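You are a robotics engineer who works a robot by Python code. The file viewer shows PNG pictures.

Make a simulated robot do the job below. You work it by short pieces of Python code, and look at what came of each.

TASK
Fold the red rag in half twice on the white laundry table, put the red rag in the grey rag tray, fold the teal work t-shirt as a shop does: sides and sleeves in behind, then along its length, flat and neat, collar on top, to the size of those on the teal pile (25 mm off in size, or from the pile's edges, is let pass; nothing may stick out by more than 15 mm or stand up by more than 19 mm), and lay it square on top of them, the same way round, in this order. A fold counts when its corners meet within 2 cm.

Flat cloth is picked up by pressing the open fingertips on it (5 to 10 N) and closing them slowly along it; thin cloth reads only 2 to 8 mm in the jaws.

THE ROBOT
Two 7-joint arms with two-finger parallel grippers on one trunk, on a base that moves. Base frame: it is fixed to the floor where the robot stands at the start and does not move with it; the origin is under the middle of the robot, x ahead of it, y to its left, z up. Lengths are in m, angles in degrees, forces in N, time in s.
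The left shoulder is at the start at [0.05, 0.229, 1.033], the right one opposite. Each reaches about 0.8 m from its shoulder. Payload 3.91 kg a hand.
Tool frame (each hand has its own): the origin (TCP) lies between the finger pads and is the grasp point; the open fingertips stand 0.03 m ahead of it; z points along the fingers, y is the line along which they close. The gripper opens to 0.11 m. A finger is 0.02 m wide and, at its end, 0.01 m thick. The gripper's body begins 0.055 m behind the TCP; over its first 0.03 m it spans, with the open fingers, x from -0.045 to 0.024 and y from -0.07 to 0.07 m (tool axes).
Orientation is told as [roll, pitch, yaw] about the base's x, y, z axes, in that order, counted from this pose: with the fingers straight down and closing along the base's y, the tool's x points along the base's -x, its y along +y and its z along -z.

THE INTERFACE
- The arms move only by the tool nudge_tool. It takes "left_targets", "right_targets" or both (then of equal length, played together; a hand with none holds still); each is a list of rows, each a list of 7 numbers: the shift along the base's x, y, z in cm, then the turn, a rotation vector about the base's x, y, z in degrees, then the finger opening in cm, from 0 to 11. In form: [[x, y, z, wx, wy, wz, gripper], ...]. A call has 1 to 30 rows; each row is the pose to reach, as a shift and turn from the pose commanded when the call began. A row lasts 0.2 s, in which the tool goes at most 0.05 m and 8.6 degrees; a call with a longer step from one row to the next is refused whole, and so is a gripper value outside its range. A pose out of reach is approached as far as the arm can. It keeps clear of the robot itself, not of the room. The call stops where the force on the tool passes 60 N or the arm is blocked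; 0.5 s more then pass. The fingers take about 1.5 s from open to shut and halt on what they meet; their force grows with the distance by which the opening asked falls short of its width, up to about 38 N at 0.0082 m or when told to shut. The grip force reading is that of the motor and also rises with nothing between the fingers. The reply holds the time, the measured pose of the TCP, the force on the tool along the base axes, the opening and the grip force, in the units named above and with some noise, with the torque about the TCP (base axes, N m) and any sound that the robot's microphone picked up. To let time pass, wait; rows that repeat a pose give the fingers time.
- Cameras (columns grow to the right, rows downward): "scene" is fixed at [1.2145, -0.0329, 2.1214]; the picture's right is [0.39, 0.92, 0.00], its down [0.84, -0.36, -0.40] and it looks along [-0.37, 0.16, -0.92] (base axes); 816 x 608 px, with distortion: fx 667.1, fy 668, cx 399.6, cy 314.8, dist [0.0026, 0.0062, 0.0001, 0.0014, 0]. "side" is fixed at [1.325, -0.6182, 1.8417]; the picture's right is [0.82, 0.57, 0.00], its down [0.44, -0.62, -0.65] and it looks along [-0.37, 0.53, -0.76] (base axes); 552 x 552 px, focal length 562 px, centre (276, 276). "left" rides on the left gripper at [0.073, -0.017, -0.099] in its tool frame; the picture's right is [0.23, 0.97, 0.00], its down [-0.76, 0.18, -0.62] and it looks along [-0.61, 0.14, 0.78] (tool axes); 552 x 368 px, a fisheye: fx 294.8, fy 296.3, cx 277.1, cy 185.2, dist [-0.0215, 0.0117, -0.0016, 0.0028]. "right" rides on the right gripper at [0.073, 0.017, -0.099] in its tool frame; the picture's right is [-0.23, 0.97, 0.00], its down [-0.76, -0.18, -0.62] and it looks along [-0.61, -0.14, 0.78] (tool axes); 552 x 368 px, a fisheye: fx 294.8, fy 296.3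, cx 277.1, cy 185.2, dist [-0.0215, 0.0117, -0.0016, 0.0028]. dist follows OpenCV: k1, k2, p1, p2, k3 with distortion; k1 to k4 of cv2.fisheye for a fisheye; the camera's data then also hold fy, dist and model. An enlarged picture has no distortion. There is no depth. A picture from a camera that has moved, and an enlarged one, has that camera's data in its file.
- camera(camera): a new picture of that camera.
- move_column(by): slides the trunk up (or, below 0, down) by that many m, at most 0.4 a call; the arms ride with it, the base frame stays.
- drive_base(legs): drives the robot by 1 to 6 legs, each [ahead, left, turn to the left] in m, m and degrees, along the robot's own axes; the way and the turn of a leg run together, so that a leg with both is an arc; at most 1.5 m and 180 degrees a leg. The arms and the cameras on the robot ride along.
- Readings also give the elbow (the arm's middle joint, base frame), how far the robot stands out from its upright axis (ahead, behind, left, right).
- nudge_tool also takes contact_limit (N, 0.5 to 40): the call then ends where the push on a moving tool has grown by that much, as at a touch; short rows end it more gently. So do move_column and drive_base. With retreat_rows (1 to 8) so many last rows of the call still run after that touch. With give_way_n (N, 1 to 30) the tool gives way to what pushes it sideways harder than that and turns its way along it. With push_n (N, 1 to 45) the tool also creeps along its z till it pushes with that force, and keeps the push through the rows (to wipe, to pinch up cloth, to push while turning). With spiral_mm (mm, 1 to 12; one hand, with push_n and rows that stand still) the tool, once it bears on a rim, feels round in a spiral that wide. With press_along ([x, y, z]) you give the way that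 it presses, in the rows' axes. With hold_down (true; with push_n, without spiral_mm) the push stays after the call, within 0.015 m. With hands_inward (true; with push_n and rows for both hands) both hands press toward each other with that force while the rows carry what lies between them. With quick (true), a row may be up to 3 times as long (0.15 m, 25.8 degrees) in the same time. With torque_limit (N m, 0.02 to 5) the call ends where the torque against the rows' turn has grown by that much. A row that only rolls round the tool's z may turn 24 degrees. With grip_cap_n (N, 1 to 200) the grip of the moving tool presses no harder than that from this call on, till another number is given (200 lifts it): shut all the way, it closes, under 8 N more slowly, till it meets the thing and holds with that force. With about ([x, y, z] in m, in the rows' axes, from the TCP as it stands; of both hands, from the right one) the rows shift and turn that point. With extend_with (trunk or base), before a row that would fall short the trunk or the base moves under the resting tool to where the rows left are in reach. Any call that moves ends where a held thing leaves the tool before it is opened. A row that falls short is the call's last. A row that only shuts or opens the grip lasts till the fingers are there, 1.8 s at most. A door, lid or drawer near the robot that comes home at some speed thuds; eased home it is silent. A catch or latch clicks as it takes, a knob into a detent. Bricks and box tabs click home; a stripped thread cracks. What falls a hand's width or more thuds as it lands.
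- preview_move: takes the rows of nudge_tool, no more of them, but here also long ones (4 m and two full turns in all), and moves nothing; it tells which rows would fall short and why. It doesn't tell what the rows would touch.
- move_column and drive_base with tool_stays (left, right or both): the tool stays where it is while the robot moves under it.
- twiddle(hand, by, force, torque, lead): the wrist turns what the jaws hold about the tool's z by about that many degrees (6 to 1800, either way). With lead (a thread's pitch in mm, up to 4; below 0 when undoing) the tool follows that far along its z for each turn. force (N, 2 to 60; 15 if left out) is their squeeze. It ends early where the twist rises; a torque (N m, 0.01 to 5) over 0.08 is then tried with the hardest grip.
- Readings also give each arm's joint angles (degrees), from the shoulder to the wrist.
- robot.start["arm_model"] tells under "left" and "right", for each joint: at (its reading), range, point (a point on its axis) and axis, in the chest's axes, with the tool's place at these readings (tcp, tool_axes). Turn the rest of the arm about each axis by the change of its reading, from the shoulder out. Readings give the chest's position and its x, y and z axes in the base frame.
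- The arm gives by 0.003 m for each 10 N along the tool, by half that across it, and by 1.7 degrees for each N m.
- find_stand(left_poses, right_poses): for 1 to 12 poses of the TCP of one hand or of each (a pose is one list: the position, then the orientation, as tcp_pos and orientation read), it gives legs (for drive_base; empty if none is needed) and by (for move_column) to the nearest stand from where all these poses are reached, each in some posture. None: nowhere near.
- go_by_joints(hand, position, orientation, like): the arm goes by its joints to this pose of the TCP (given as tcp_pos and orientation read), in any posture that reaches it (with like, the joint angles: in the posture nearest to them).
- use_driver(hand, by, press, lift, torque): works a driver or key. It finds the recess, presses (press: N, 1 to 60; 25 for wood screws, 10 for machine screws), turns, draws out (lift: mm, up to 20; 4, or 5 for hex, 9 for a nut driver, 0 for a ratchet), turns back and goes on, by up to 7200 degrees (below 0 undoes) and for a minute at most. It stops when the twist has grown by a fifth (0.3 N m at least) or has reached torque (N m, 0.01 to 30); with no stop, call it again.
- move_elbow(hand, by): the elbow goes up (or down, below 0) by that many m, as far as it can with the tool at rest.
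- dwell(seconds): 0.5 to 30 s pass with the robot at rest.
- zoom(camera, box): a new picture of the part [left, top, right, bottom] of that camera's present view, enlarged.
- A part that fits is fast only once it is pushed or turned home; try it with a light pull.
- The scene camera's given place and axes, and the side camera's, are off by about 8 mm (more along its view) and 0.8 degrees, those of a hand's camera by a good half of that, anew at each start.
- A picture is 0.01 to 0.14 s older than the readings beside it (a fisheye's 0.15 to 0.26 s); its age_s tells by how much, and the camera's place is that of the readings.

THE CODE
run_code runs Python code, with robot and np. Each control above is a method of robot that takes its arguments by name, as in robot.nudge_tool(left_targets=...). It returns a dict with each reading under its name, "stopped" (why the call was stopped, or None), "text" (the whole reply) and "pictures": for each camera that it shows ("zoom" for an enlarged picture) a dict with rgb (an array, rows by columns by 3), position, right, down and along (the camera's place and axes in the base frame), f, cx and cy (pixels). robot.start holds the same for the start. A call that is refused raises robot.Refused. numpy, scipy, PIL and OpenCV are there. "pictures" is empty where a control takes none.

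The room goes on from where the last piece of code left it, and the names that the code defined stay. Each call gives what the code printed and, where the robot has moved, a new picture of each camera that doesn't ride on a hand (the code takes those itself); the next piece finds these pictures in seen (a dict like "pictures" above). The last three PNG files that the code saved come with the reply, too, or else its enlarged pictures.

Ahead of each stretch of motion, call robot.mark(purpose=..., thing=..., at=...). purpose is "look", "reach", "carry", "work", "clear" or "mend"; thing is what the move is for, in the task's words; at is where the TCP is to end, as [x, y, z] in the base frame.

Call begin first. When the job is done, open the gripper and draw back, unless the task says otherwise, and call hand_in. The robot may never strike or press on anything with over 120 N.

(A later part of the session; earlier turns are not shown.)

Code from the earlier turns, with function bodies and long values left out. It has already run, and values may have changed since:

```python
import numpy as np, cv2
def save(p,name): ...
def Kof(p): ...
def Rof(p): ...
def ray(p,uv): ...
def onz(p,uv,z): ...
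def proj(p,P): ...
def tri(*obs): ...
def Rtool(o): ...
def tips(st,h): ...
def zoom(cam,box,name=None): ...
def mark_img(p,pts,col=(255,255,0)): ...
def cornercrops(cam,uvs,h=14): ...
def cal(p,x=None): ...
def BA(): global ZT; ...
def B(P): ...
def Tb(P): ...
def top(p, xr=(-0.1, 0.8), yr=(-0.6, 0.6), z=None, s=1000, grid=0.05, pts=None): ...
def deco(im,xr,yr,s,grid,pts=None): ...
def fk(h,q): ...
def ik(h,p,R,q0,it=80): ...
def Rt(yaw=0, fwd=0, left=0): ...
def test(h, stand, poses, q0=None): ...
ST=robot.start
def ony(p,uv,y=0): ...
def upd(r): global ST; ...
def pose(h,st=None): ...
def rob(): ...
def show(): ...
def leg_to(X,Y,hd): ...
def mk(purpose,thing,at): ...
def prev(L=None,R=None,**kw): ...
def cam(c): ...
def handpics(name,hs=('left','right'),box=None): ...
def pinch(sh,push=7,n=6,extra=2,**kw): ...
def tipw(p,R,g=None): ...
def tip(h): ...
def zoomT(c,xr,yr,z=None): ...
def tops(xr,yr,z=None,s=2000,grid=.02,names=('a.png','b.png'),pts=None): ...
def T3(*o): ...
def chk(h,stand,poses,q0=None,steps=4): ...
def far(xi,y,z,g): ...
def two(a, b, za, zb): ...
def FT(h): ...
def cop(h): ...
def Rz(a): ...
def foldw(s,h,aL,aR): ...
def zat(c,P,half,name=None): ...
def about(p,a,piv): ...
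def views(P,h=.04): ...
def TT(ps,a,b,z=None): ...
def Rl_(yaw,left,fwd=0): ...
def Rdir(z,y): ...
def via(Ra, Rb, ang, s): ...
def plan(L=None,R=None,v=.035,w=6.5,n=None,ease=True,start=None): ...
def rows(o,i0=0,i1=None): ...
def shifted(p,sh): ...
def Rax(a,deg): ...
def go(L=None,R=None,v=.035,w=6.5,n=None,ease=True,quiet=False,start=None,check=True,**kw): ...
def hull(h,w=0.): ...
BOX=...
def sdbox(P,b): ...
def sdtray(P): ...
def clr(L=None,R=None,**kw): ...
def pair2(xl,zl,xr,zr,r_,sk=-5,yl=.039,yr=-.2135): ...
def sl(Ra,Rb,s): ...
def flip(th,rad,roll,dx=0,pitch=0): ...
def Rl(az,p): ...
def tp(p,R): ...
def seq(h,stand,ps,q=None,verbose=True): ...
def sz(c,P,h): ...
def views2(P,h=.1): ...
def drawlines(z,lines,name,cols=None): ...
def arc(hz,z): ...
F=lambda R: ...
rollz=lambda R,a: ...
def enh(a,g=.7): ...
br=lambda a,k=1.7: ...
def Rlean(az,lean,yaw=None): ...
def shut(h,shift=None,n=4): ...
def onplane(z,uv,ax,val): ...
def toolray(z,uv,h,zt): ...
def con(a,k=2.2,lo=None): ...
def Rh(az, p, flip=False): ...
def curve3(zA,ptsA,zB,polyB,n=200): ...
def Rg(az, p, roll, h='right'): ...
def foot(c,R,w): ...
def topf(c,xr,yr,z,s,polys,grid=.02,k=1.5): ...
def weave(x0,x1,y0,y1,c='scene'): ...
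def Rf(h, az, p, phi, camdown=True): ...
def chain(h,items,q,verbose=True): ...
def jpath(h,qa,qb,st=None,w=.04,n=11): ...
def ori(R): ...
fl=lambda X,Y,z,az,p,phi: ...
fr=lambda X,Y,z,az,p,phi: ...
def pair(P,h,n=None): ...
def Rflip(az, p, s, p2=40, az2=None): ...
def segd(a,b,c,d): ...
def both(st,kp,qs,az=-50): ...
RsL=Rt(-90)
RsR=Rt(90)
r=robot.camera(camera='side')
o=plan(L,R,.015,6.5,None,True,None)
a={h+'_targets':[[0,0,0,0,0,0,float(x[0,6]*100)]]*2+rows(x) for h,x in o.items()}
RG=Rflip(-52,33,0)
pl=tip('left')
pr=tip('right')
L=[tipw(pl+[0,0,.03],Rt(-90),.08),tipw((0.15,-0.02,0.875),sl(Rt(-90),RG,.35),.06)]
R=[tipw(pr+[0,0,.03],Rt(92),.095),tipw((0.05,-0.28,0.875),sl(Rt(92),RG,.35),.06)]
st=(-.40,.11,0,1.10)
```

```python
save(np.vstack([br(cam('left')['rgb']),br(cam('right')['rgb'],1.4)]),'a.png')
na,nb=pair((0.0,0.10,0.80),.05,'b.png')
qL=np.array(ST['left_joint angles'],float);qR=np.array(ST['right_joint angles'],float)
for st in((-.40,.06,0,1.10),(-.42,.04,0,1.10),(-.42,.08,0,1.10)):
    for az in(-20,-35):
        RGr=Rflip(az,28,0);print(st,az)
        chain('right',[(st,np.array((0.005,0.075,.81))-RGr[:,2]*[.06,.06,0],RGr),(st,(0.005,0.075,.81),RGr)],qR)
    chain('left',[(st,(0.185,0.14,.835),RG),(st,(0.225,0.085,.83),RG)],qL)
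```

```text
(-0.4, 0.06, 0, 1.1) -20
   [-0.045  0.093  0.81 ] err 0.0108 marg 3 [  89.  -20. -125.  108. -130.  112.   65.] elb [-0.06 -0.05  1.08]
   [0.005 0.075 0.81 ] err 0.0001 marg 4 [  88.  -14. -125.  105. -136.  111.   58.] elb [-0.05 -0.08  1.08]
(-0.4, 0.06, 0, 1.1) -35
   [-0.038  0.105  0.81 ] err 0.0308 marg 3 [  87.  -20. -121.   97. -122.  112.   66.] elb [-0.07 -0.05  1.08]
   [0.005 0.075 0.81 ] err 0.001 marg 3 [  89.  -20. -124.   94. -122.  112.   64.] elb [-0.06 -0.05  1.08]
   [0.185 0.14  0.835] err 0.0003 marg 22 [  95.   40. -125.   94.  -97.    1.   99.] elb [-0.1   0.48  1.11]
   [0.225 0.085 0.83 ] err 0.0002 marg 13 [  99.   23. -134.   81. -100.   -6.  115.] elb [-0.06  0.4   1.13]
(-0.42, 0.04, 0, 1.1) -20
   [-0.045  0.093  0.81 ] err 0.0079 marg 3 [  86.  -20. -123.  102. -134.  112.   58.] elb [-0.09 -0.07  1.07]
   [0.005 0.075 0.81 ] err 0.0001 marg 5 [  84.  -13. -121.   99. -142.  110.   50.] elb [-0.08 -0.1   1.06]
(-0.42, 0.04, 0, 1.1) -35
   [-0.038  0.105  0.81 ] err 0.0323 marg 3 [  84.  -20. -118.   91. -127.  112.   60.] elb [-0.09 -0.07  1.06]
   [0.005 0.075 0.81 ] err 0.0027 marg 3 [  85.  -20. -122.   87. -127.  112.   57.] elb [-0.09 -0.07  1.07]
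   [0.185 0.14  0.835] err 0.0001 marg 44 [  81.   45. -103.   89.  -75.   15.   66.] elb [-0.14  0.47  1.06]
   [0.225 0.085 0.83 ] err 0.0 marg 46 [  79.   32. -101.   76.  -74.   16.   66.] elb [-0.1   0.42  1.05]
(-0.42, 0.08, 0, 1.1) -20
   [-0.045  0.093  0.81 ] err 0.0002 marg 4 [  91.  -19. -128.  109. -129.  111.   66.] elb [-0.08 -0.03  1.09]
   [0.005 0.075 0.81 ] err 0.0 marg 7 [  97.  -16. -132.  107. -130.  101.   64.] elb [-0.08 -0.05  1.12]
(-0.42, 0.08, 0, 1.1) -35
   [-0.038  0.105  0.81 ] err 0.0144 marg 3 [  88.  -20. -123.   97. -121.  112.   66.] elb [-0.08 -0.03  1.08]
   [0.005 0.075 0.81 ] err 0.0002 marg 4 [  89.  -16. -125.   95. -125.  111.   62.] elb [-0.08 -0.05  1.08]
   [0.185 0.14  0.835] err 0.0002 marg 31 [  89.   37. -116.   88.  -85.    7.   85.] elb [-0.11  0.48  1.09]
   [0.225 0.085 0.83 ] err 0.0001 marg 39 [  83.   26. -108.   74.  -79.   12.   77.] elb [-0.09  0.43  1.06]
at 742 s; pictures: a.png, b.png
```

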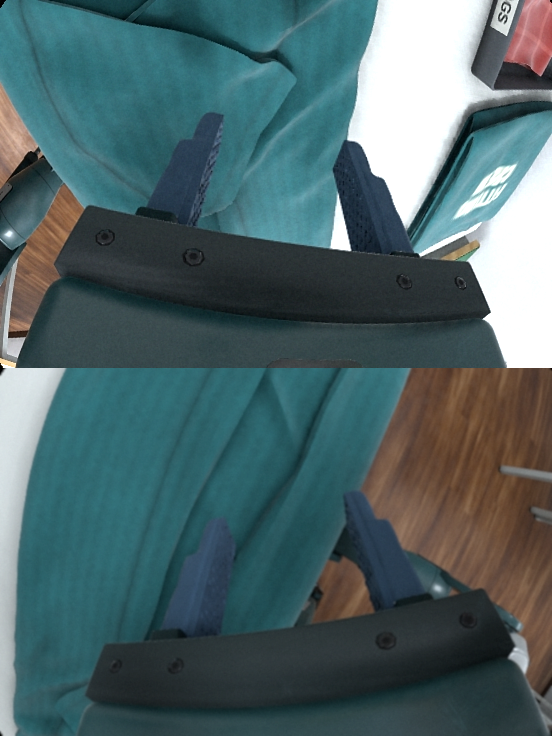

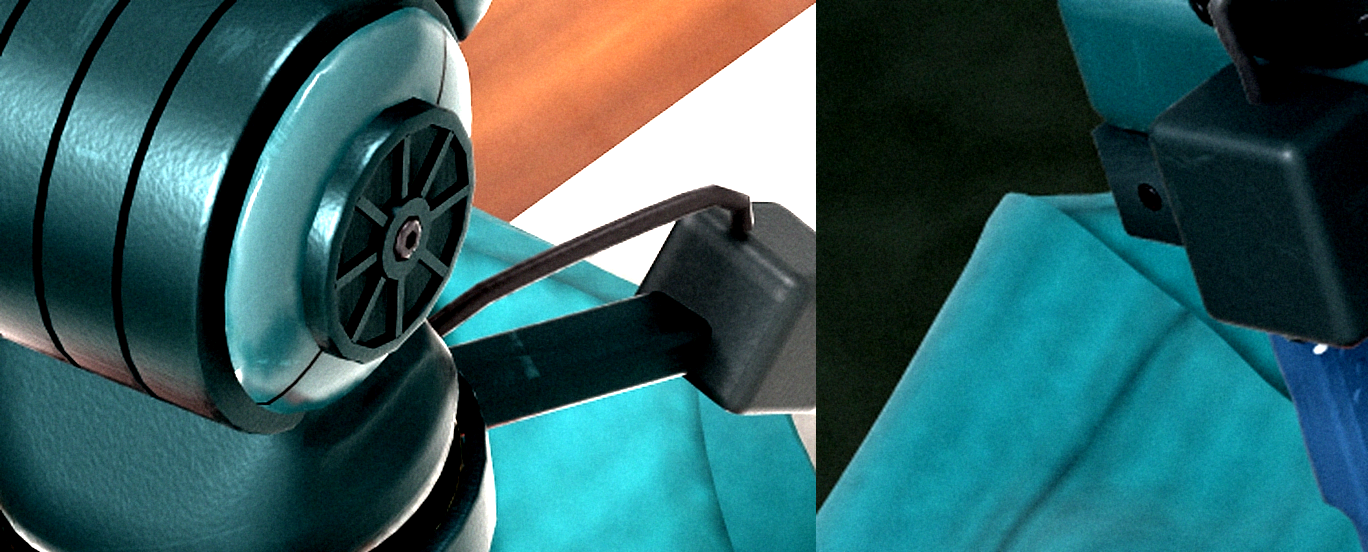

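```python
RGl=Rflip(-62,32,0);dl=np.array([np.cos(np.radians(-62)),np.sin(np.radians(-62)),0]);TL=np.array([0.230,0.079,0.8295])
Rp=Rt(130,25,18)
mk('reach','teal work t-shirt',(0.18,0.175,0.85))
L=[tipw((0.165,0.09,0.885),sl(pose('left')[1],RGl,.6),.052),tipw(TL-dl*.085+[0,0,.035],RGl,.05),tipw(TL-dl*.082+[0,0,.005],RGl,.05)]
R=[tipw((0.13,-0.14,0.875),sl(pose('right')[1],Rp,.6),.02),tipw((0.193,-0.03,0.845),Rp,0),tipw((0.195,-0.025,0.8145),Rp,0)]
prev(L,R,w=7.5);clr(L,R)
go(L,R,v=.03,w=7.5,quiet=True)
upd(robot.nudge_tool(right_targets=[[0]*7]*2,push_n=4,press_along=[0,0,-1],hold_down=True));show()
fa,fb=pair((0.21,0.125,0.812),.05,'a.png');zl=sz('left',(0.205,0.13,0.812),.05);save(con(zl['rgb']),'b.png');save(br(cam('left')['rgb']),'c.png')
```

```text
12 rows; every row is in reach
clear {'left': {'body-slab': 0.022, 'fing-slab': 0.007}, 'right': {'fing-slab': 0.011}}
t 745.9 stopped None robot [-0.357 -0.124  0.05   1.101]
  left [0.1794 0.173  0.8503] z [ 0.4  -0.75 -0.53] y [ 0.24 -0.47  0.85] w 0.0505 F [-0.3  0.3 -0.4] gf 0.2 elb [-0.17  0.38  1.05] [ 69  66 -89  83 -33  42   6]
  right [ 0.1828 -0.0343  0.8367] z [ 0.42  0.3  -0.86] y [-0.66 -0.56 -0.51] w 0.0 F [-0.5 -0.8  0.6] gf 29.9 elb [-0.   -0.37  1.05] [  82    6  -98   78 -118   56  132]
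at 746 s; pictures: scene, side, a.png, b.png, c.png
```

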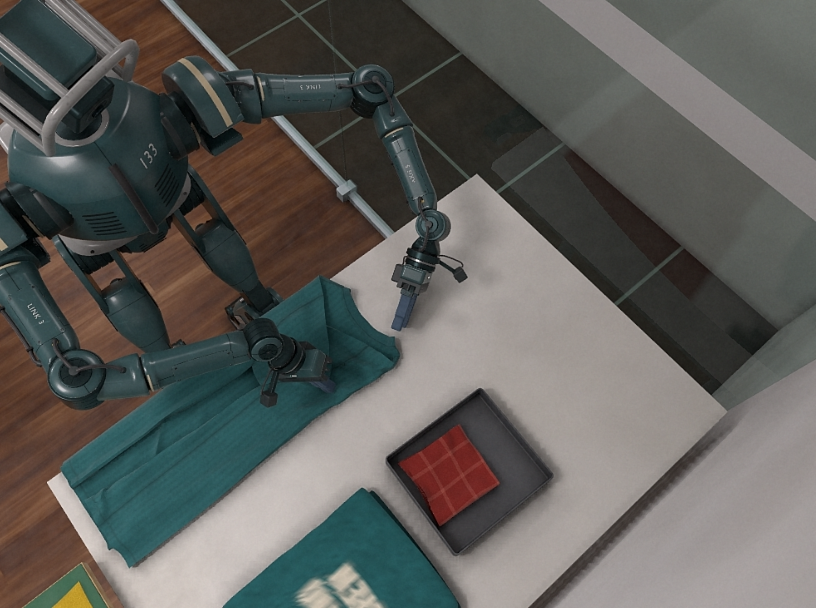

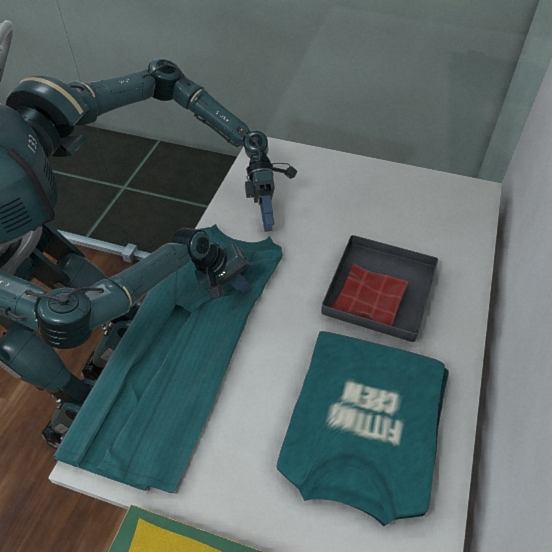

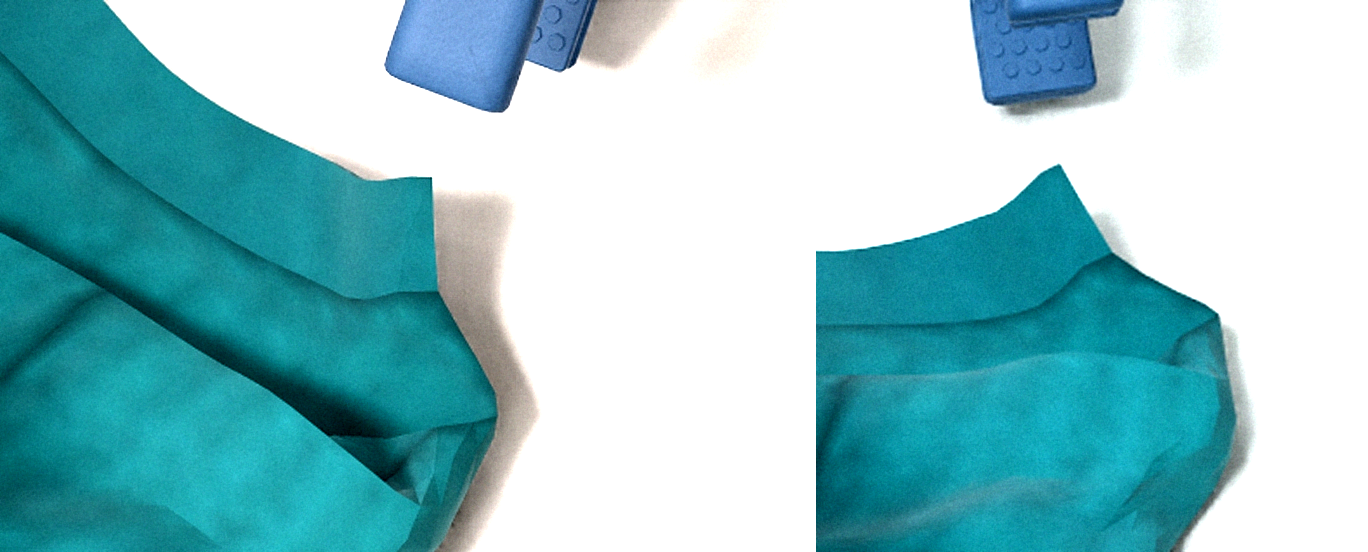

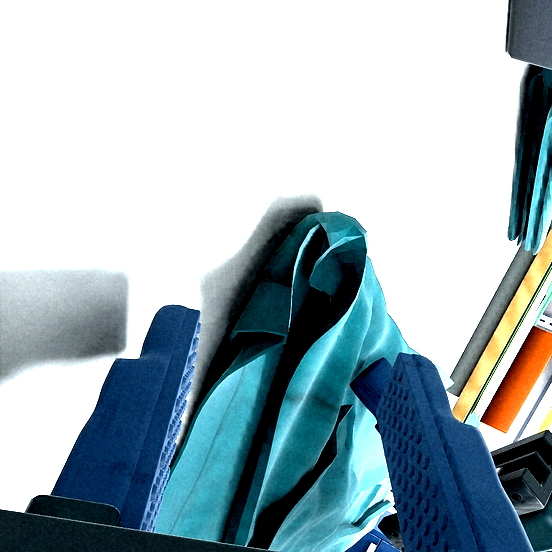

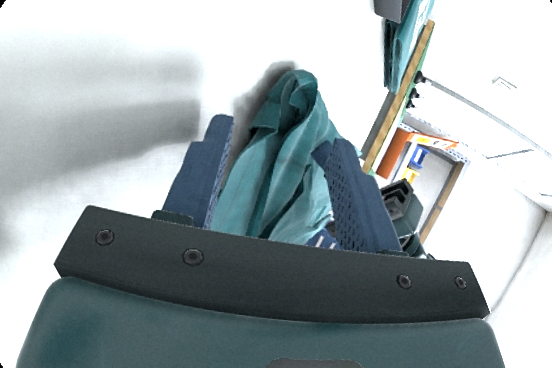

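```python
o=816
for nm,a,b in [('peak',(432,178),(1059-o,165)),('HPS',(439,292),(1113-o,253)),('corner',(497,400),(1218-o,315)),('flap corner',(419,505),(1227-o,378)),('pad corner',(568,68),(1093-o,89)),('band',(370,180),(999-o,211))]:
    print(nm,T3((fa,a),(fb,b)))
P,R=pose('left');print('model pad corner',P+R@[.01,-.025,.03],'outer',P+R@[.01,-.035,.03])
```

```text
peak (array([0.199 , 0.1392, 0.8236]), array([0., 0.]))
HPS (array([0.2125, 0.1295, 0.8145]), array([0., 0.]))
corner (array([0.2326, 0.1261, 0.8088]), array([0.0011, 0.0011]))
flap corner (array([0.2417, 0.1018, 0.8203]), array([0.0013, 0.0013]))
pad corner (array([0.1941, 0.1732, 0.8089]), array([0.0002, 0.0002]))
band (array([0.1895, 0.1336, 0.8138]), array([0.0003, 0.0003]))
model pad corner [0.1943 0.167  0.8133] outer [0.1918 0.1716 0.8048]
at 746 s; pictures: none, as the robot has not moved
```

```python
p0=tip('left')
r=go([tipw(p0+[.004,-.004,-.010],RGl,.05)],n=4,quiet=True,contact_limit=1.5);show()
p1=tip('left');print(p1)
TL=np.array([0.232,0.080,p1[2]+.0008])
mk('reach','teal work t-shirt',(0.22,0.102,0.845))
go([tipw(TL-dl*.03,RGl,.05)],v=.008)
zl=sz('left',(0.215,0.11,0.815),.05);fa,fb=pair((0.21,0.11,0.812),.06,'a.png');save(con(zl['rgb']),'b.png')
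```

```text
t 747.3 stopped stopped in row 4 (left hand): the force on the tool changed by as much as was asked; the commanded pose now lies on the row's line, as far along as the tool got robot [-0.357 -0.124  0.05   1.1  ]
  left [0.1819 0.1708 0.8439] z [ 0.4  -0.75 -0.53] y [ 0.25 -0.47  0.85] w 0.0505 F [-0.3  0.3 -0.3] gf 0.1 elb [-0.17  0.38  1.05] [ 69  65 -89  81 -33  42   6]
  right [ 0.183  -0.0344  0.8355] z [ 0.42  0.3  -0.86] y [-0.65 -0.55 -0.51] w 0.0 F [-0.3 -0.9  3.6] gf 29.6 elb [-0.   -0.37  1.05] [  82    6  -98   78 -118   56  132]
t 747.3 stopped stopped in row 4 (left hand): the force on the tool changed by as much as was asked; the commanded pose now lies on the row's line, as far along as the tool got robot [-0.357 -0.124  0.05   1.1  ]
  left [0.1819 0.1708 0.8439] z [ 0.4  -0.75 -0.53] y [ 0.25 -0.47  0.85] w 0.0505 F [-0.3  0.3 -0.3] gf 0.1 elb [-0.17  0.38  1.05] [ 69  65 -89  81 -33  42   6]
  right [ 0.183  -0.0344  0.8355] z [ 0.42  0.3  -0.86] y [-0.65 -0.55 -0.51] w 0.0 F [-0.3 -0.9  3.6] gf 29.6 elb [-0.   -0.37  1.05] [  82    6  -98   78 -118   56  132]
[0.1938 0.1483 0.828 ]
t 749.3 stopped None robot [-0.357 -0.124  0.05   1.101]
  left [0.2065 0.1287 0.845 ] z [ 0.4  -0.75 -0.53] y [ 0.25 -0.47  0.85] w 0.0508 F [-0.4  0.  -0.4] gf 0.0 elb [-0.14  0.36  1.04] [ 71  59 -90  80 -36  38  11]
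  right [ 0.1829 -0.0344  0.8355] z [ 0.42  0.3  -0.86] y [-0.65 -0.55 -0.51] w 0.0 F [-0.3 -0.7  3.5] gf 29.8 elb [-0.   -0.37  1.05] [  82    6  -98   78 -118   56  132]
at 749 s; pictures: scene, side, a.png, b.png
```

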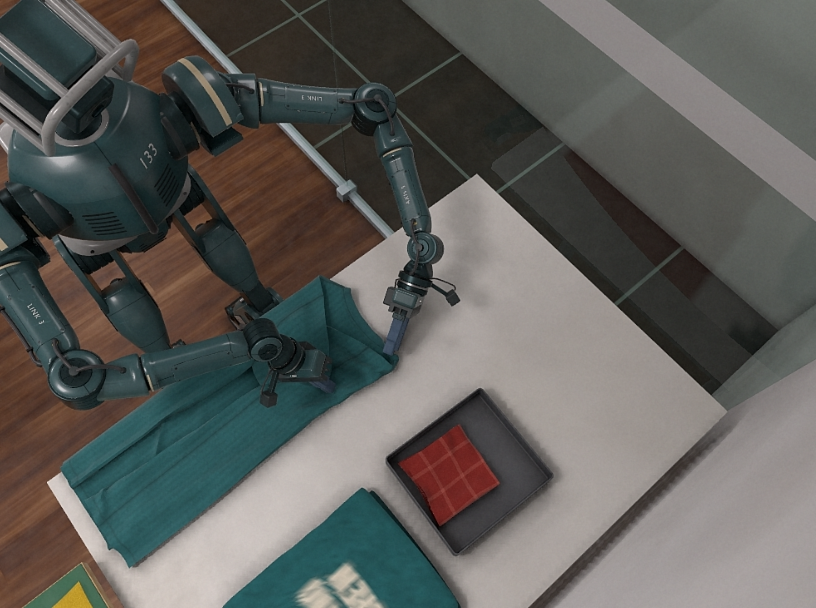

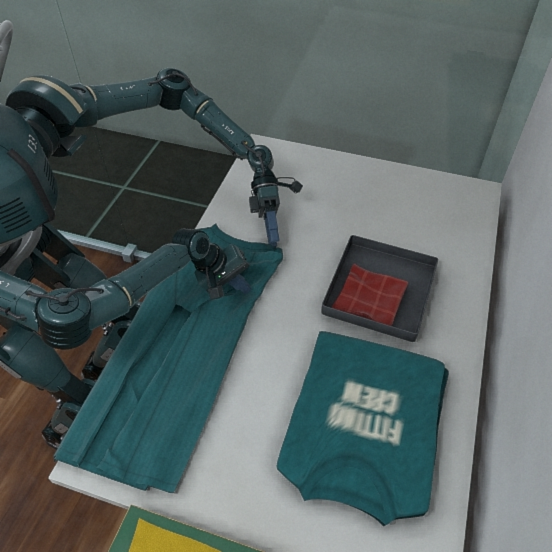

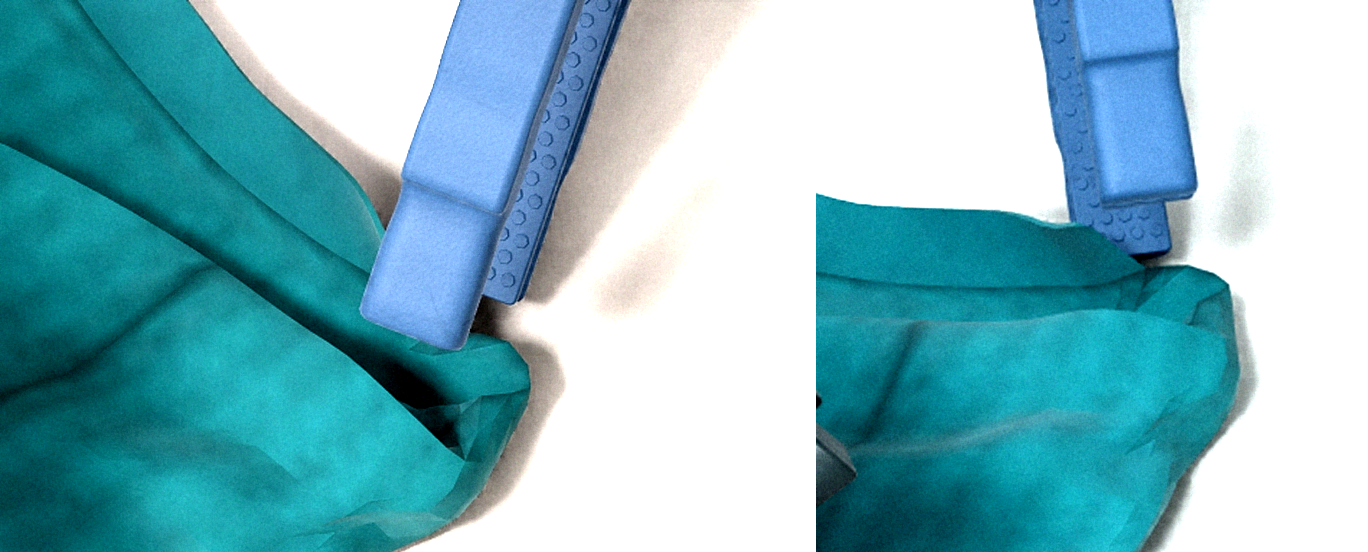

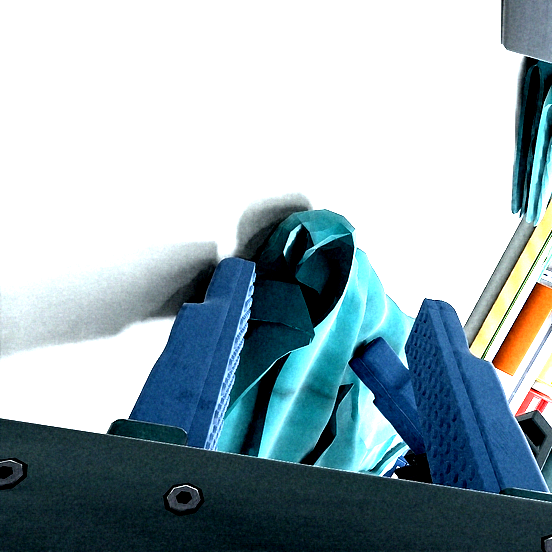

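```python
mk('mend','teal work t-shirt',(0.17,0.18,0.87))
pr=tip('right')
go([tipw(TL-dl*.075+[0,0,.002],RGl,.05),tipw(TL-dl*.085+[0,0,.025],RGl,.05)],[tipw(pr,Rp,0),tipw(pr+[-.02,-.012,.045],Rp,.02)],v=.015)
fa,fb=pair((0.21,0.11,0.812),.06,'a.png');na,nb=pair((0.0,0.10,0.80),.05,'b.png')
res=[]
qR0=np.array([90,-10,-120,100,-120,100,64.]);qL0=np.array(ST['left_joint angles'],float)
import itertools
for X,Y,hd in itertools.product((-.40,-.45),(0.02,.08,.14),(0,10,20)):
    st=(X,Y,hd,1.10)
    e1,m1,q1,el=chk('left',st,[tp(TL-dl*.085+[-.015,0,.01],RGl),tp(TL,RGl)],q0=qL0)
    row=[X,Y,hd,'L',round(e1,3),round(m1),el[:,1].max().round(2)]
    for az,p in((0,15),(-20,25),(-35,40)):
        Rr_=Rflip(az,p,0) if az else Rl(0,p)
        if az==0 and Rr_[1,0]<0: Rr_=F(Rr_)
        e,m,q,el2=chk('right',st,[tp(np.array((0.005,.08,.81))-Rr_[:,2]*[.055,.055,0],Rr_),tp((0.005,.08,.81),Rr_)],q0=qR0);w=fk('right',q)[2][5]
        row+=['|',round(e,3),round(m),w[:2].round(2)]
    print(*row)
```

```text
t 751.2 stopped None robot [-0.357 -0.124  0.05   1.1  ]
  left [0.1806 0.1774 0.869 ] z [ 0.4  -0.75 -0.53] y [ 0.25 -0.47  0.85] w 0.0505 F [-0.2  0.3 -0.4] gf 0.0 elb [-0.18  0.38  1.06] [ 71  67 -88  83 -35  44  10]
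  right [ 0.162  -0.0471  0.8783] z [ 0.41  0.3  -0.86] y [-0.65 -0.56 -0.51] w 0.0201 F [-0.4 -0.7 -0.4] gf 0.0 elb [-0.   -0.39  1.08] [  86   10  -96   88 -116   62  134]
-0.4 0.02 0 L 0.0 50 0.48 | 0.024 3 [0.19 0.06] | 0.031 3 [0.22 0.12] | 0.015 3 [0.27 0.16]
-0.4 0.02 10 L 0.0 40 0.46 | 0.028 3 [0.2  0.03] | 0.019 3 [0.24 0.09] | 0.0 5 [0.29 0.11]
-0.4 0.02 20 L 0.0 19 0.42 | 0.026 3 [ 0.2  -0.01] | 0.003 3 [0.25 0.05] | 0.0 10 [0.3  0.06]
-0.4 0.08 0 L 0.0 44 0.51 | 0.021 3 [0.19 0.  ] | 0.013 3 [0.22 0.07] | 0.0 6 [0.27 0.1 ]
-0.4 0.08 10 L 0.0 33 0.49 | 0.025 3 [ 0.19 -0.03] | 0.003 3 [0.23 0.03] | 0.0 10 [0.28 0.05]
-0.4 0.08 20 L 0.0 12 0.46 | 0.03 3 [ 0.19 -0.05] | 0.0 5 [ 0.23 -0.01] | 0.0 11 [ 0.28 -0.  ]
-0.4 0.14 0 L 0.0 36 0.53 | 0.03 3 [ 0.2  -0.05] | 0.0 4 [0.22 0.01] | 0.0 12 [0.27 0.04]
-0.4 0.14 10 L 0.0 24 0.52 | 0.043 3 [ 0.2  -0.09] | 0.0 5 [ 0.22 -0.03] | 0.0 12 [ 0.27 -0.01]
-0.4 0.14 20 L 0.003 3 0.49 | 0.053 3 [ 0.2  -0.11] | 0.0 4 [ 0.21 -0.07] | 0.0 12 [ 0.26 -0.06]
-0.45 0.02 0 L 0.0 48 0.45 | 0.0 4 [0.24 0.06] | 0.008 3 [0.27 0.13] | 0.001 3 [0.32 0.16]
-0.45 0.02 10 L 0.0 22 0.42 | 0.001 3 [0.25 0.02] | 0.0 4 [0.29 0.08] | 0.0 8 [0.34 0.1 ]
-0.45 0.02 20 L 0.026 6 0.36 | 0.006 3 [ 0.25 -0.03] | 0.0 7 [0.3  0.03] | 0.0 12 [0.35 0.04]
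-0.45 0.08 0 L 0.0 41 0.48 | 0.0 4 [0.24 0.  ] | 0.0 5 [0.27 0.07] | 0.0 9 [0.32 0.1 ]
-0.45 0.08 10 L 0.0 16 0.45 | 0.013 3 [ 0.24 -0.04] | 0.0 8 [0.28 0.02] | 0.0 13 [0.33 0.04]
-0.45 0.08 20 L 0.03 3 0.4 | 0.029 3 [ 0.24 -0.08] | 0.0 8 [ 0.27 -0.03] | 0.0 13 [ 0.33 -0.02]
-0.45 0.14 0 L 0.0 33 0.51 | 0.015 3 [ 0.24 -0.04] | 0.0 9 [0.27 0.01] | 0.0 15 [0.32 0.04]
-0.45 0.14 10 L 0.006 5 0.48 | 0.032 3 [ 0.23 -0.08] | 0.0 7 [ 0.26 -0.04] | 0.0 15 [ 0.32 -0.02]
-0.45 0.14 20 L 0.043 3 0.42 | 0.054 3 [ 0.23 -0.12] | 0.0 4 [ 0.25 -0.08] | 0.0 14 [ 0.31 -0.07]
at 751 s; pictures: scene, side, a.png, b.png
```

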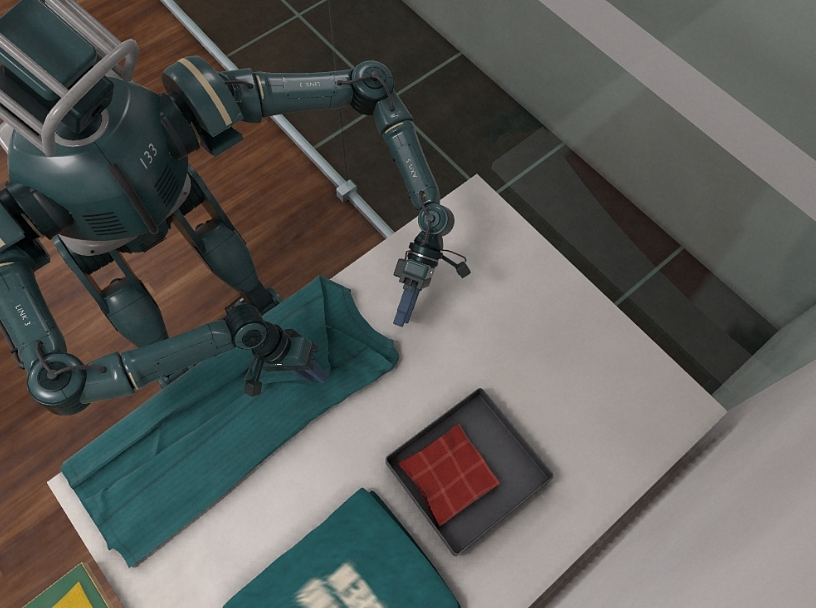

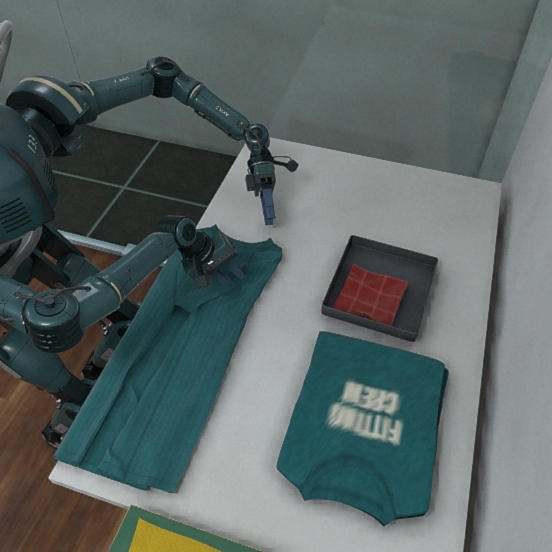

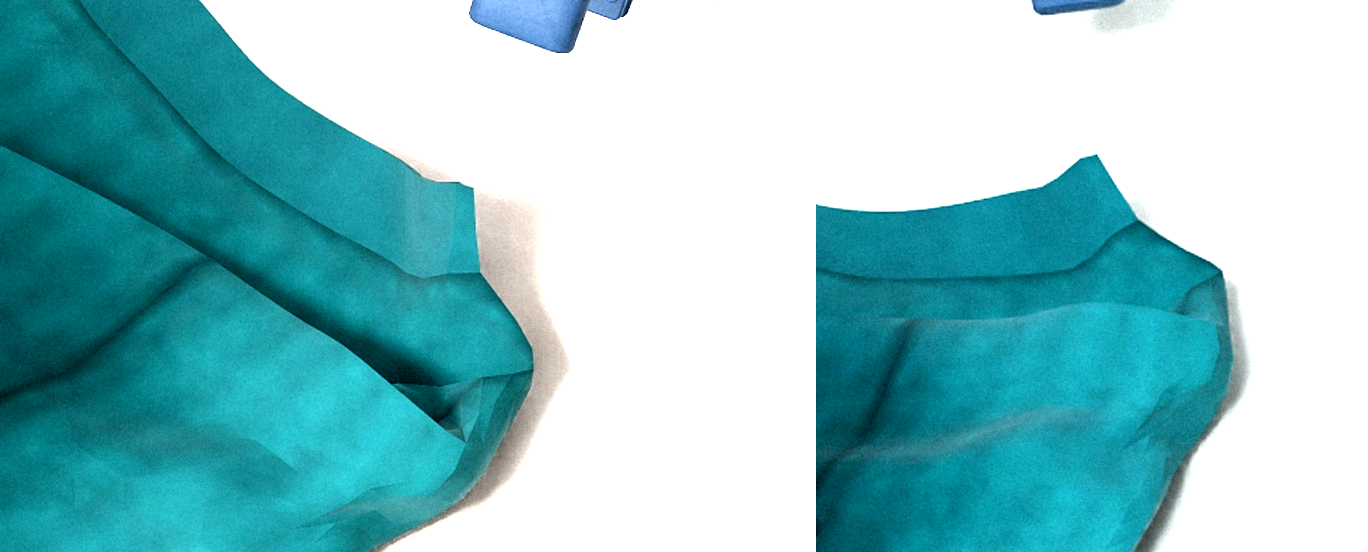

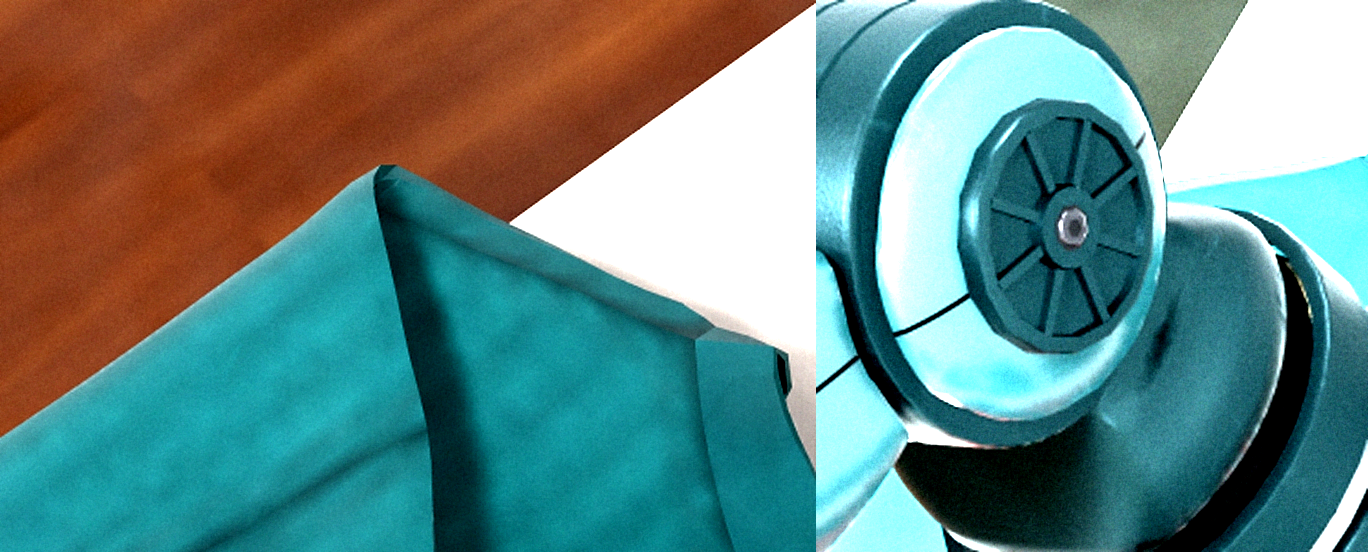

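```python
mk('reach','teal work t-shirt',(-0.065,0.115,0.825))
upd(robot.drive_base(legs=[leg_to(-0.44,0.075,6)]));show()
RGr=Rflip(-25,28,0);dr=np.array([np.cos(np.radians(-25)),np.sin(np.radians(-25)),0]);TR=np.array([0.004,0.086,0.812])
print(tip('left'),tip('right'))
L=[tipw((0.14,0.27,0.87),sl(pose('left')[1],RGl,.5),.05),tipw((0.17,0.19,0.865),RGl,.05)]
R=[tipw((0.0,0.13,0.865),sl(pose('right')[1],RGr,.6),.04),tipw(TR-dr*.045+[0,0,.0],RGr,.05)]
prev(L,R,w=7.5);clr(L,R)
chain('left',[(tuple(rob()),(0.17,0.19,0.865),RGl)],np.array(ST['left_joint angles'],float));
chain('right',[(tuple(rob()),TR-dr*.045,RGr)],np.array(ST['right_joint angles'],float));
```

```text
t 757.1 stopped stopped in leg 1: the robot was blocked (the scanner: something stands in an arm's way); the commanded pose is now the measured one robot [-0.409  0.015  3.85   1.1  ]
  left [0.1037 0.3524 0.8689] z [ 0.45 -0.72 -0.53] y [ 0.28 -0.45  0.85] w 0.0505 F [-0.2  0.3 -0.5] gf 0.1 elb [-0.27  0.53  1.06] [ 71  67 -88  83 -35  44  10]
  right [0.1023 0.1277 0.879 ] z [ 0.39  0.33 -0.86] y [-0.61 -0.61 -0.51] w 0.0201 F [-0.4 -0.6 -0.2] gf 0.0 elb [-0.04 -0.23  1.08] [  86   10  -95   87 -116   62  134]
[0.1172 0.3308 0.853 ] [0.114  0.1376 0.8532]
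21 rows; right hand would fall short: row 20, 21 (row 20: joint 2, 6 at its end (1 is at the shoulder); short by 0.009 m and 5.0 degrees; the last pose is in reach with the trunk moved by 0.1 m; with extend_with the robot looks for a place from which the rows are in reach)
clear {'left': {'body-glass': 0.028, 'fing-slab': 0.025}, 'right': {'fing-slab': 0.038}}
   [0.17  0.19  0.865] err 0.0 marg 53 [ 78.  50. -94.  83. -44.  34.  25.] elb [-0.18  0.48  1.05]
   [-0.037  0.105  0.812] err 0.0246 marg 3 [  85.  -20. -119.   95. -130.  112.   58.] elb [-0.07 -0.07  1.06]
at 757 s; pictures: scene, side
```

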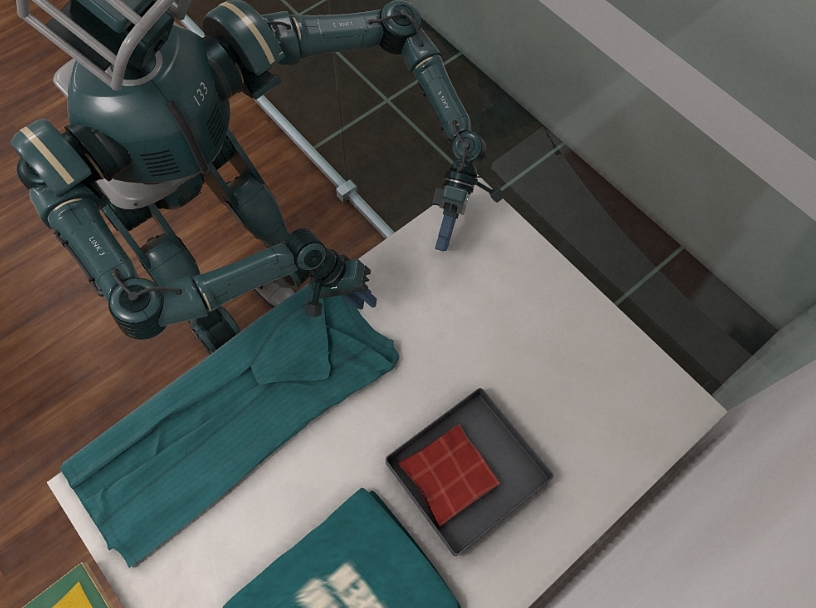

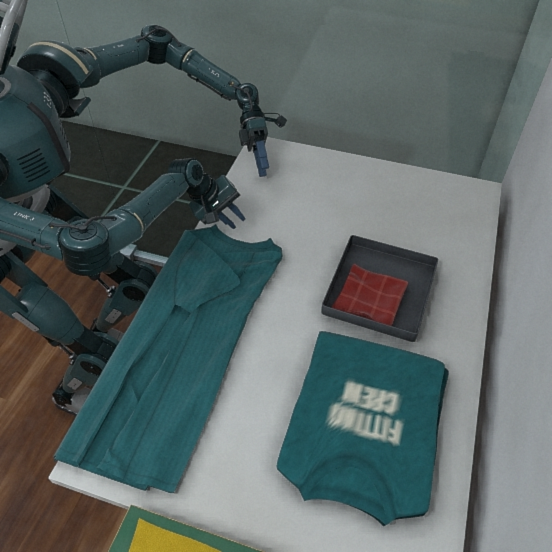

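```python
print(ST['text'][:600] if 'text' in ST else '')
r0=rob();qL0=np.array(ST['left_joint angles'],float);qR0=np.array(ST['right_joint angles'],float)
for dzz in(0,.05,.08,.11):
    st=(r0[0],r0[1],r0[2],1.10+dzz)
    e1,m1,q1,el=chk('left',st,[tp(TL-dl*.085+[-.015,0,.01],RGl),tp(TL,RGl)],q0=qL0)
    row=[dzz,'L',round(e1,3),round(m1),q1.round(),el[:,1].max().round(2)]
    for az,p in((-10,28),(-25,28),(-25,36)):
        Rr_=Rflip(az,p,0);d_=Rr_[:,2]*[1,1,0];d_/=np.linalg.norm(d_)
        e,m,q,el2=chk('right',st,[tp(TR-d_*.045,Rr_),tp(TR,Rr_),tp((0.04,0.05,.93),Rflip(az,p,.2))],q0=qR0)
        row+=['|',round(e,3),round(m)]
    print(*row)
```

```text
time: 757.1
left_tcp_pos: [0.5899, 0.3594, 0.8689]
left_orientation: [58.1, 0.1, -130.9]
left_ft_force: [-0.3, 0.2, -0.5]
left_wrist_torque: [-0.04, -0.07, 0.01]
left_width: 0.0505
left_gripper_force: 0.1
left_joint angles: [70.8, 67.4, -87.9, 83.3, -35.0, 43.7, 9.7]
left_elbow: [0.1829, 0.4219, 1.0559]
right_tcp_pos: [0.6544, 0.1442, 0.879]
right_orientation: [-30.6, 2.3, 150.8]
right_ft_force: [-0.2, -0.7, -0.2]
right_wrist_torque: [0.16, -0.05, 0.02]
right_width: 0.0201
right_gripper_force: 0.0
right_joint angles: [85.9, 10.3, -95.4, 87.3, -116.4, 61.7, 133.9]
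right_elbow: [0.6249, -0.2351,
0 L 0.0 50 [ 76.  27. -94.  63. -44.  31.  26.] 0.46 | 0.0 3 | 0.025 3 | 0.004 3
0.05 L 0.0 47 [ 70.  24. -93.  56. -41.  31.  17.] 0.45 | 0.0 4 | 0.021 3 | 0.001 3
0.08 L 0.0 44 [ 66.  21. -91.  50. -38.  32.  11.] 0.44 | 0.0 4 | 0.016 3 | 0.0 4
0.11 L 0.0 40 [ 62.  17. -89.  43. -36.  34.   4.] 0.43 | 0.0 4 | 0.009 3 | 0.0 4
at 757 s; pictures: none, as the robot has not moved
```

```python
for az,p in((-5,28),(-12,30),(-12,36),(-20,38)):
    RGr=Rflip(az,p,0);dr=np.array([np.cos(np.radians(az)),np.sin(np.radians(az)),0]);TR=np.array([0.004,0.092,0.812])
    R=[tipw((0.02,0.11,0.865),sl(pose('right')[1],RGr,.6),.04),tipw(TR-dr*.035+[0,0,.02],RGr,.05),tipw(TR-dr*.03-[0,0,.008],RGr,.05),tipw(TR,RGr,.05),tipw((0.04,0.06,.93),RGr,0)]
    print(az,p,end=' ');prev(R=R,w=7.5)
```

```text
-5 28 32 rows; every row is in reach
-12 30 31 rows; every row is in reach
-12 36 31 rows; every row is in reach
-20 38 30 rows; every row is in reach
at 757 s; pictures: scene, side
```

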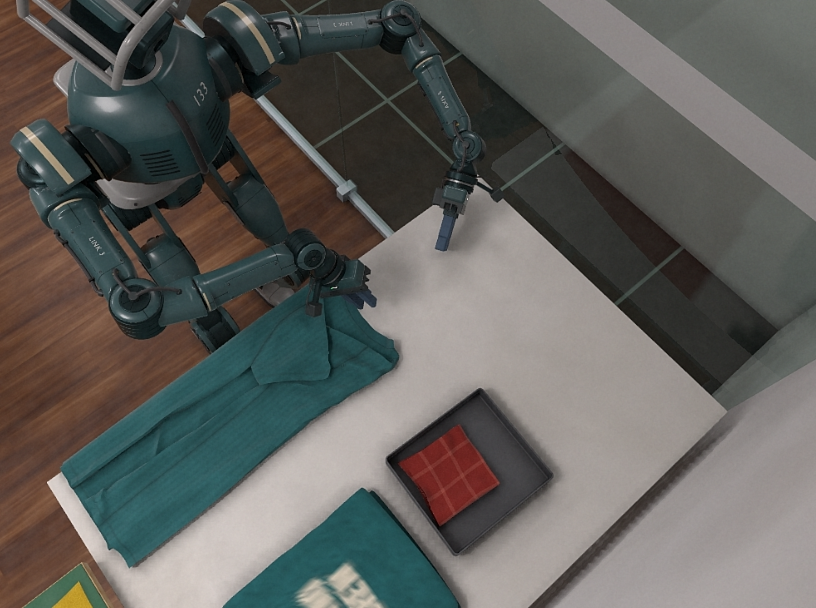

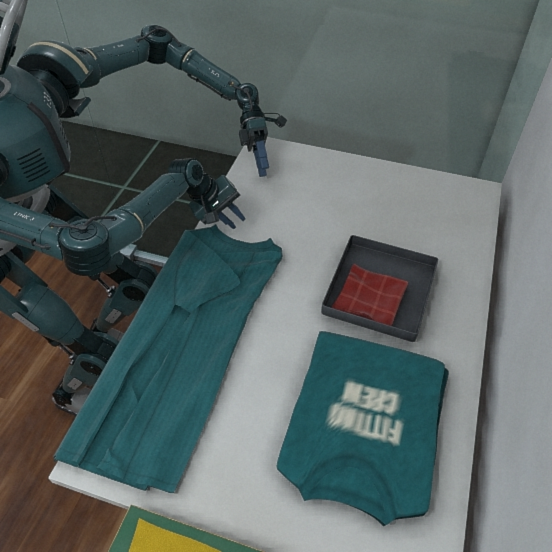

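```python
import inspect
show()
```

```text
t 757.1 stopped stopped in leg 1: the robot was blocked (the scanner: something stands in an arm's way); the commanded pose is now the measured one robot [-0.409  0.015  3.85   1.1  ]
  left [0.1037 0.3524 0.8689] z [ 0.45 -0.72 -0.53] y [ 0.28 -0.45  0.85] w 0.0505 F [-0.2  0.3 -0.5] gf 0.1 elb [-0.27  0.53  1.06] [ 71  67 -88  83 -35  44  10]
  right [0.1023 0.1277 0.879 ] z [ 0.39  0.33 -0.86] y [-0.61 -0.61 -0.51] w 0.0201 F [-0.4 -0.6 -0.2] gf 0.0 elb [-0.04 -0.23  1.08] [  86   10  -95   87 -116   62  134]
at 757 s; pictures: none, as the robot has not moved
```

```python
a=cam('scene');b=cam('side')
save(np.hstack([a['rgb'][:552],b['rgb']]),'a.png')
tops((-0.06,0.72),(-0.58,0.25),z=0.806,s=1100,grid=.05,names=('b.png','c.png'))
print(BOX)
```

```text
{'pile': ((0.399, 0.675), (-0.46, -0.1), (0.79, 0.832)), 'wall': ((0.775, 2), (-2, 2), (0, 2.5)), 'glass': ((-2, 2), (0.58, 2), (0, 2.5)), 'cart': ((0.18, 0.9), (-1.3, -0.567), (0, 0.845)), 'slab': ((0, 0.745), (-0.556, 0.56), (0.769, np.float64(0.7980097838946587))), 'legR': ((0.025, 0.08), (-0.55, -0.49), (0, 0.78)), 'legL': ((0.025, 0.08), (0.49, 0.55), (0, 0.78))}
at 757 s; pictures: a.png, b.png, c.png
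```

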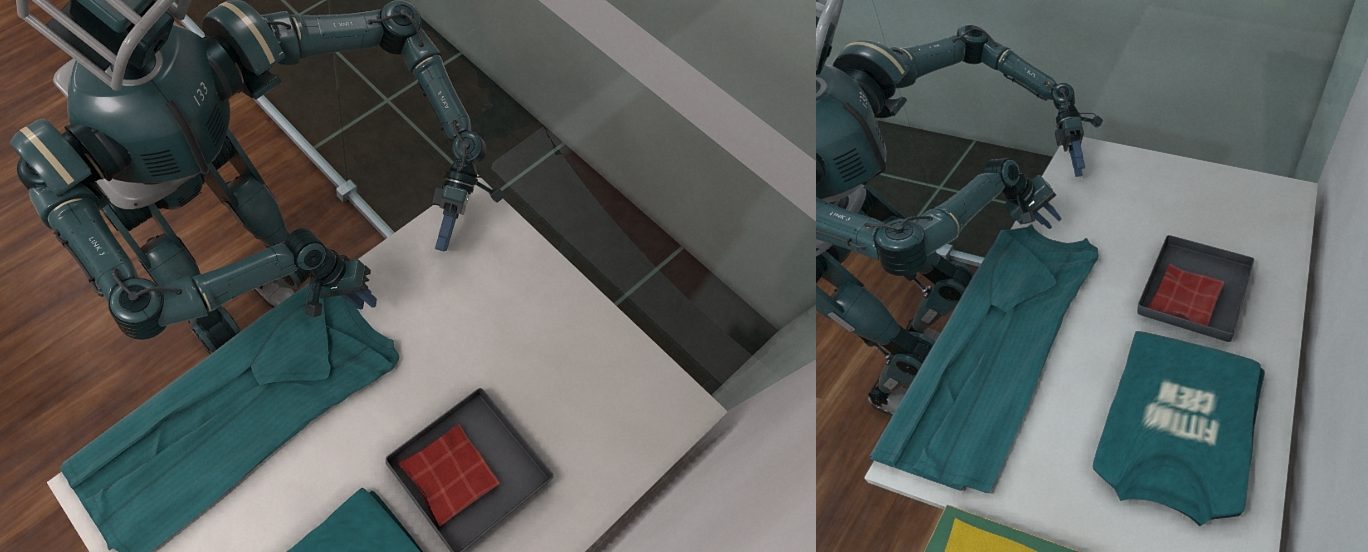

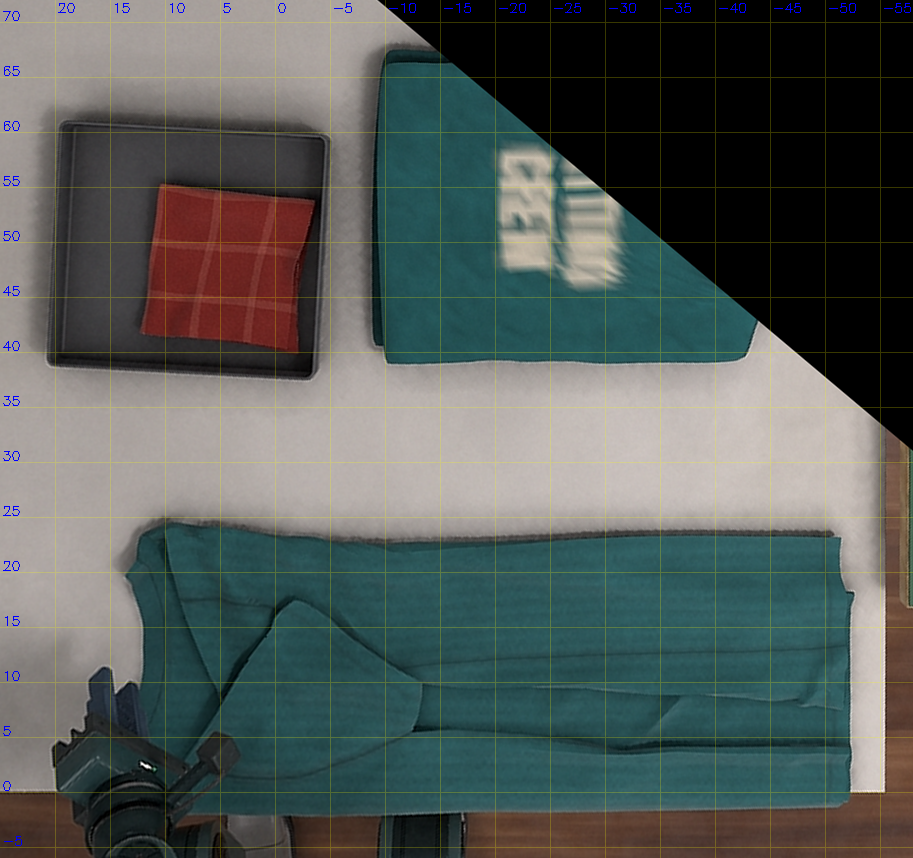

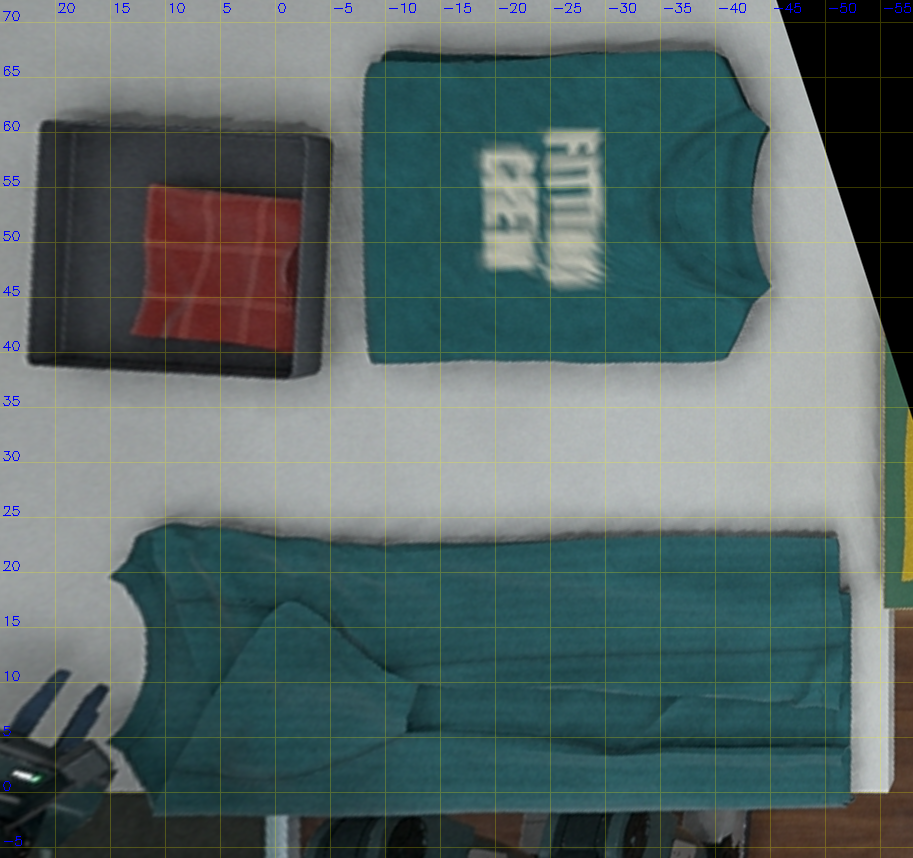

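```python
RGl=Rflip(-62,32,0);RGr=Rflip(-12,30,0)
dl=np.array([np.cos(np.radians(-62)),np.sin(np.radians(-62)),0]);dr=np.array([np.cos(np.radians(-12)),np.sin(np.radians(-12)),0])
TR=np.array([0.004,0.092,0.812])
print(RGl.round(2),RGr.round(2),pose('right')[1].round(2))
Rm=sl(pose('right')[1],RGr,.55)
L=[tipw((0.14,0.27,0.865),RGl,.05),tipw((0.16,0.22,0.868),RGl,.05),tipw((0.165,0.205,0.868),RGl,.05)]
R=[tipw((0.02,0.11,0.865),Rm,.04),tipw(TR-dr*.035+[0,0,.02],RGr,.05),tipw(TR-dr*.04+[0,0,-.005],RGr,.05)]
prev(L,R);clr(L,R)
a,b=pair((0.0,0.10,0.806),.08,'a.png')
```

```text
[[ 0.88  0.25  0.4 ]
 [ 0.47 -0.47 -0.75]
 [-0.    0.85 -0.53]] [[ 0.21  0.49  0.85]
 [ 0.98 -0.1  -0.18]
 [-0.    0.87 -0.5 ]] [[ 0.69 -0.61  0.39]
 [-0.72 -0.61  0.33]
 [ 0.04 -0.51 -0.86]]
26 rows; every row is in reach
clear {'left': {'body-glass': 0.028, 'fing-slab': 0.025}, 'right': {'fing-slab': 0.037}}
at 757 s; pictures: scene, side, a.png
```

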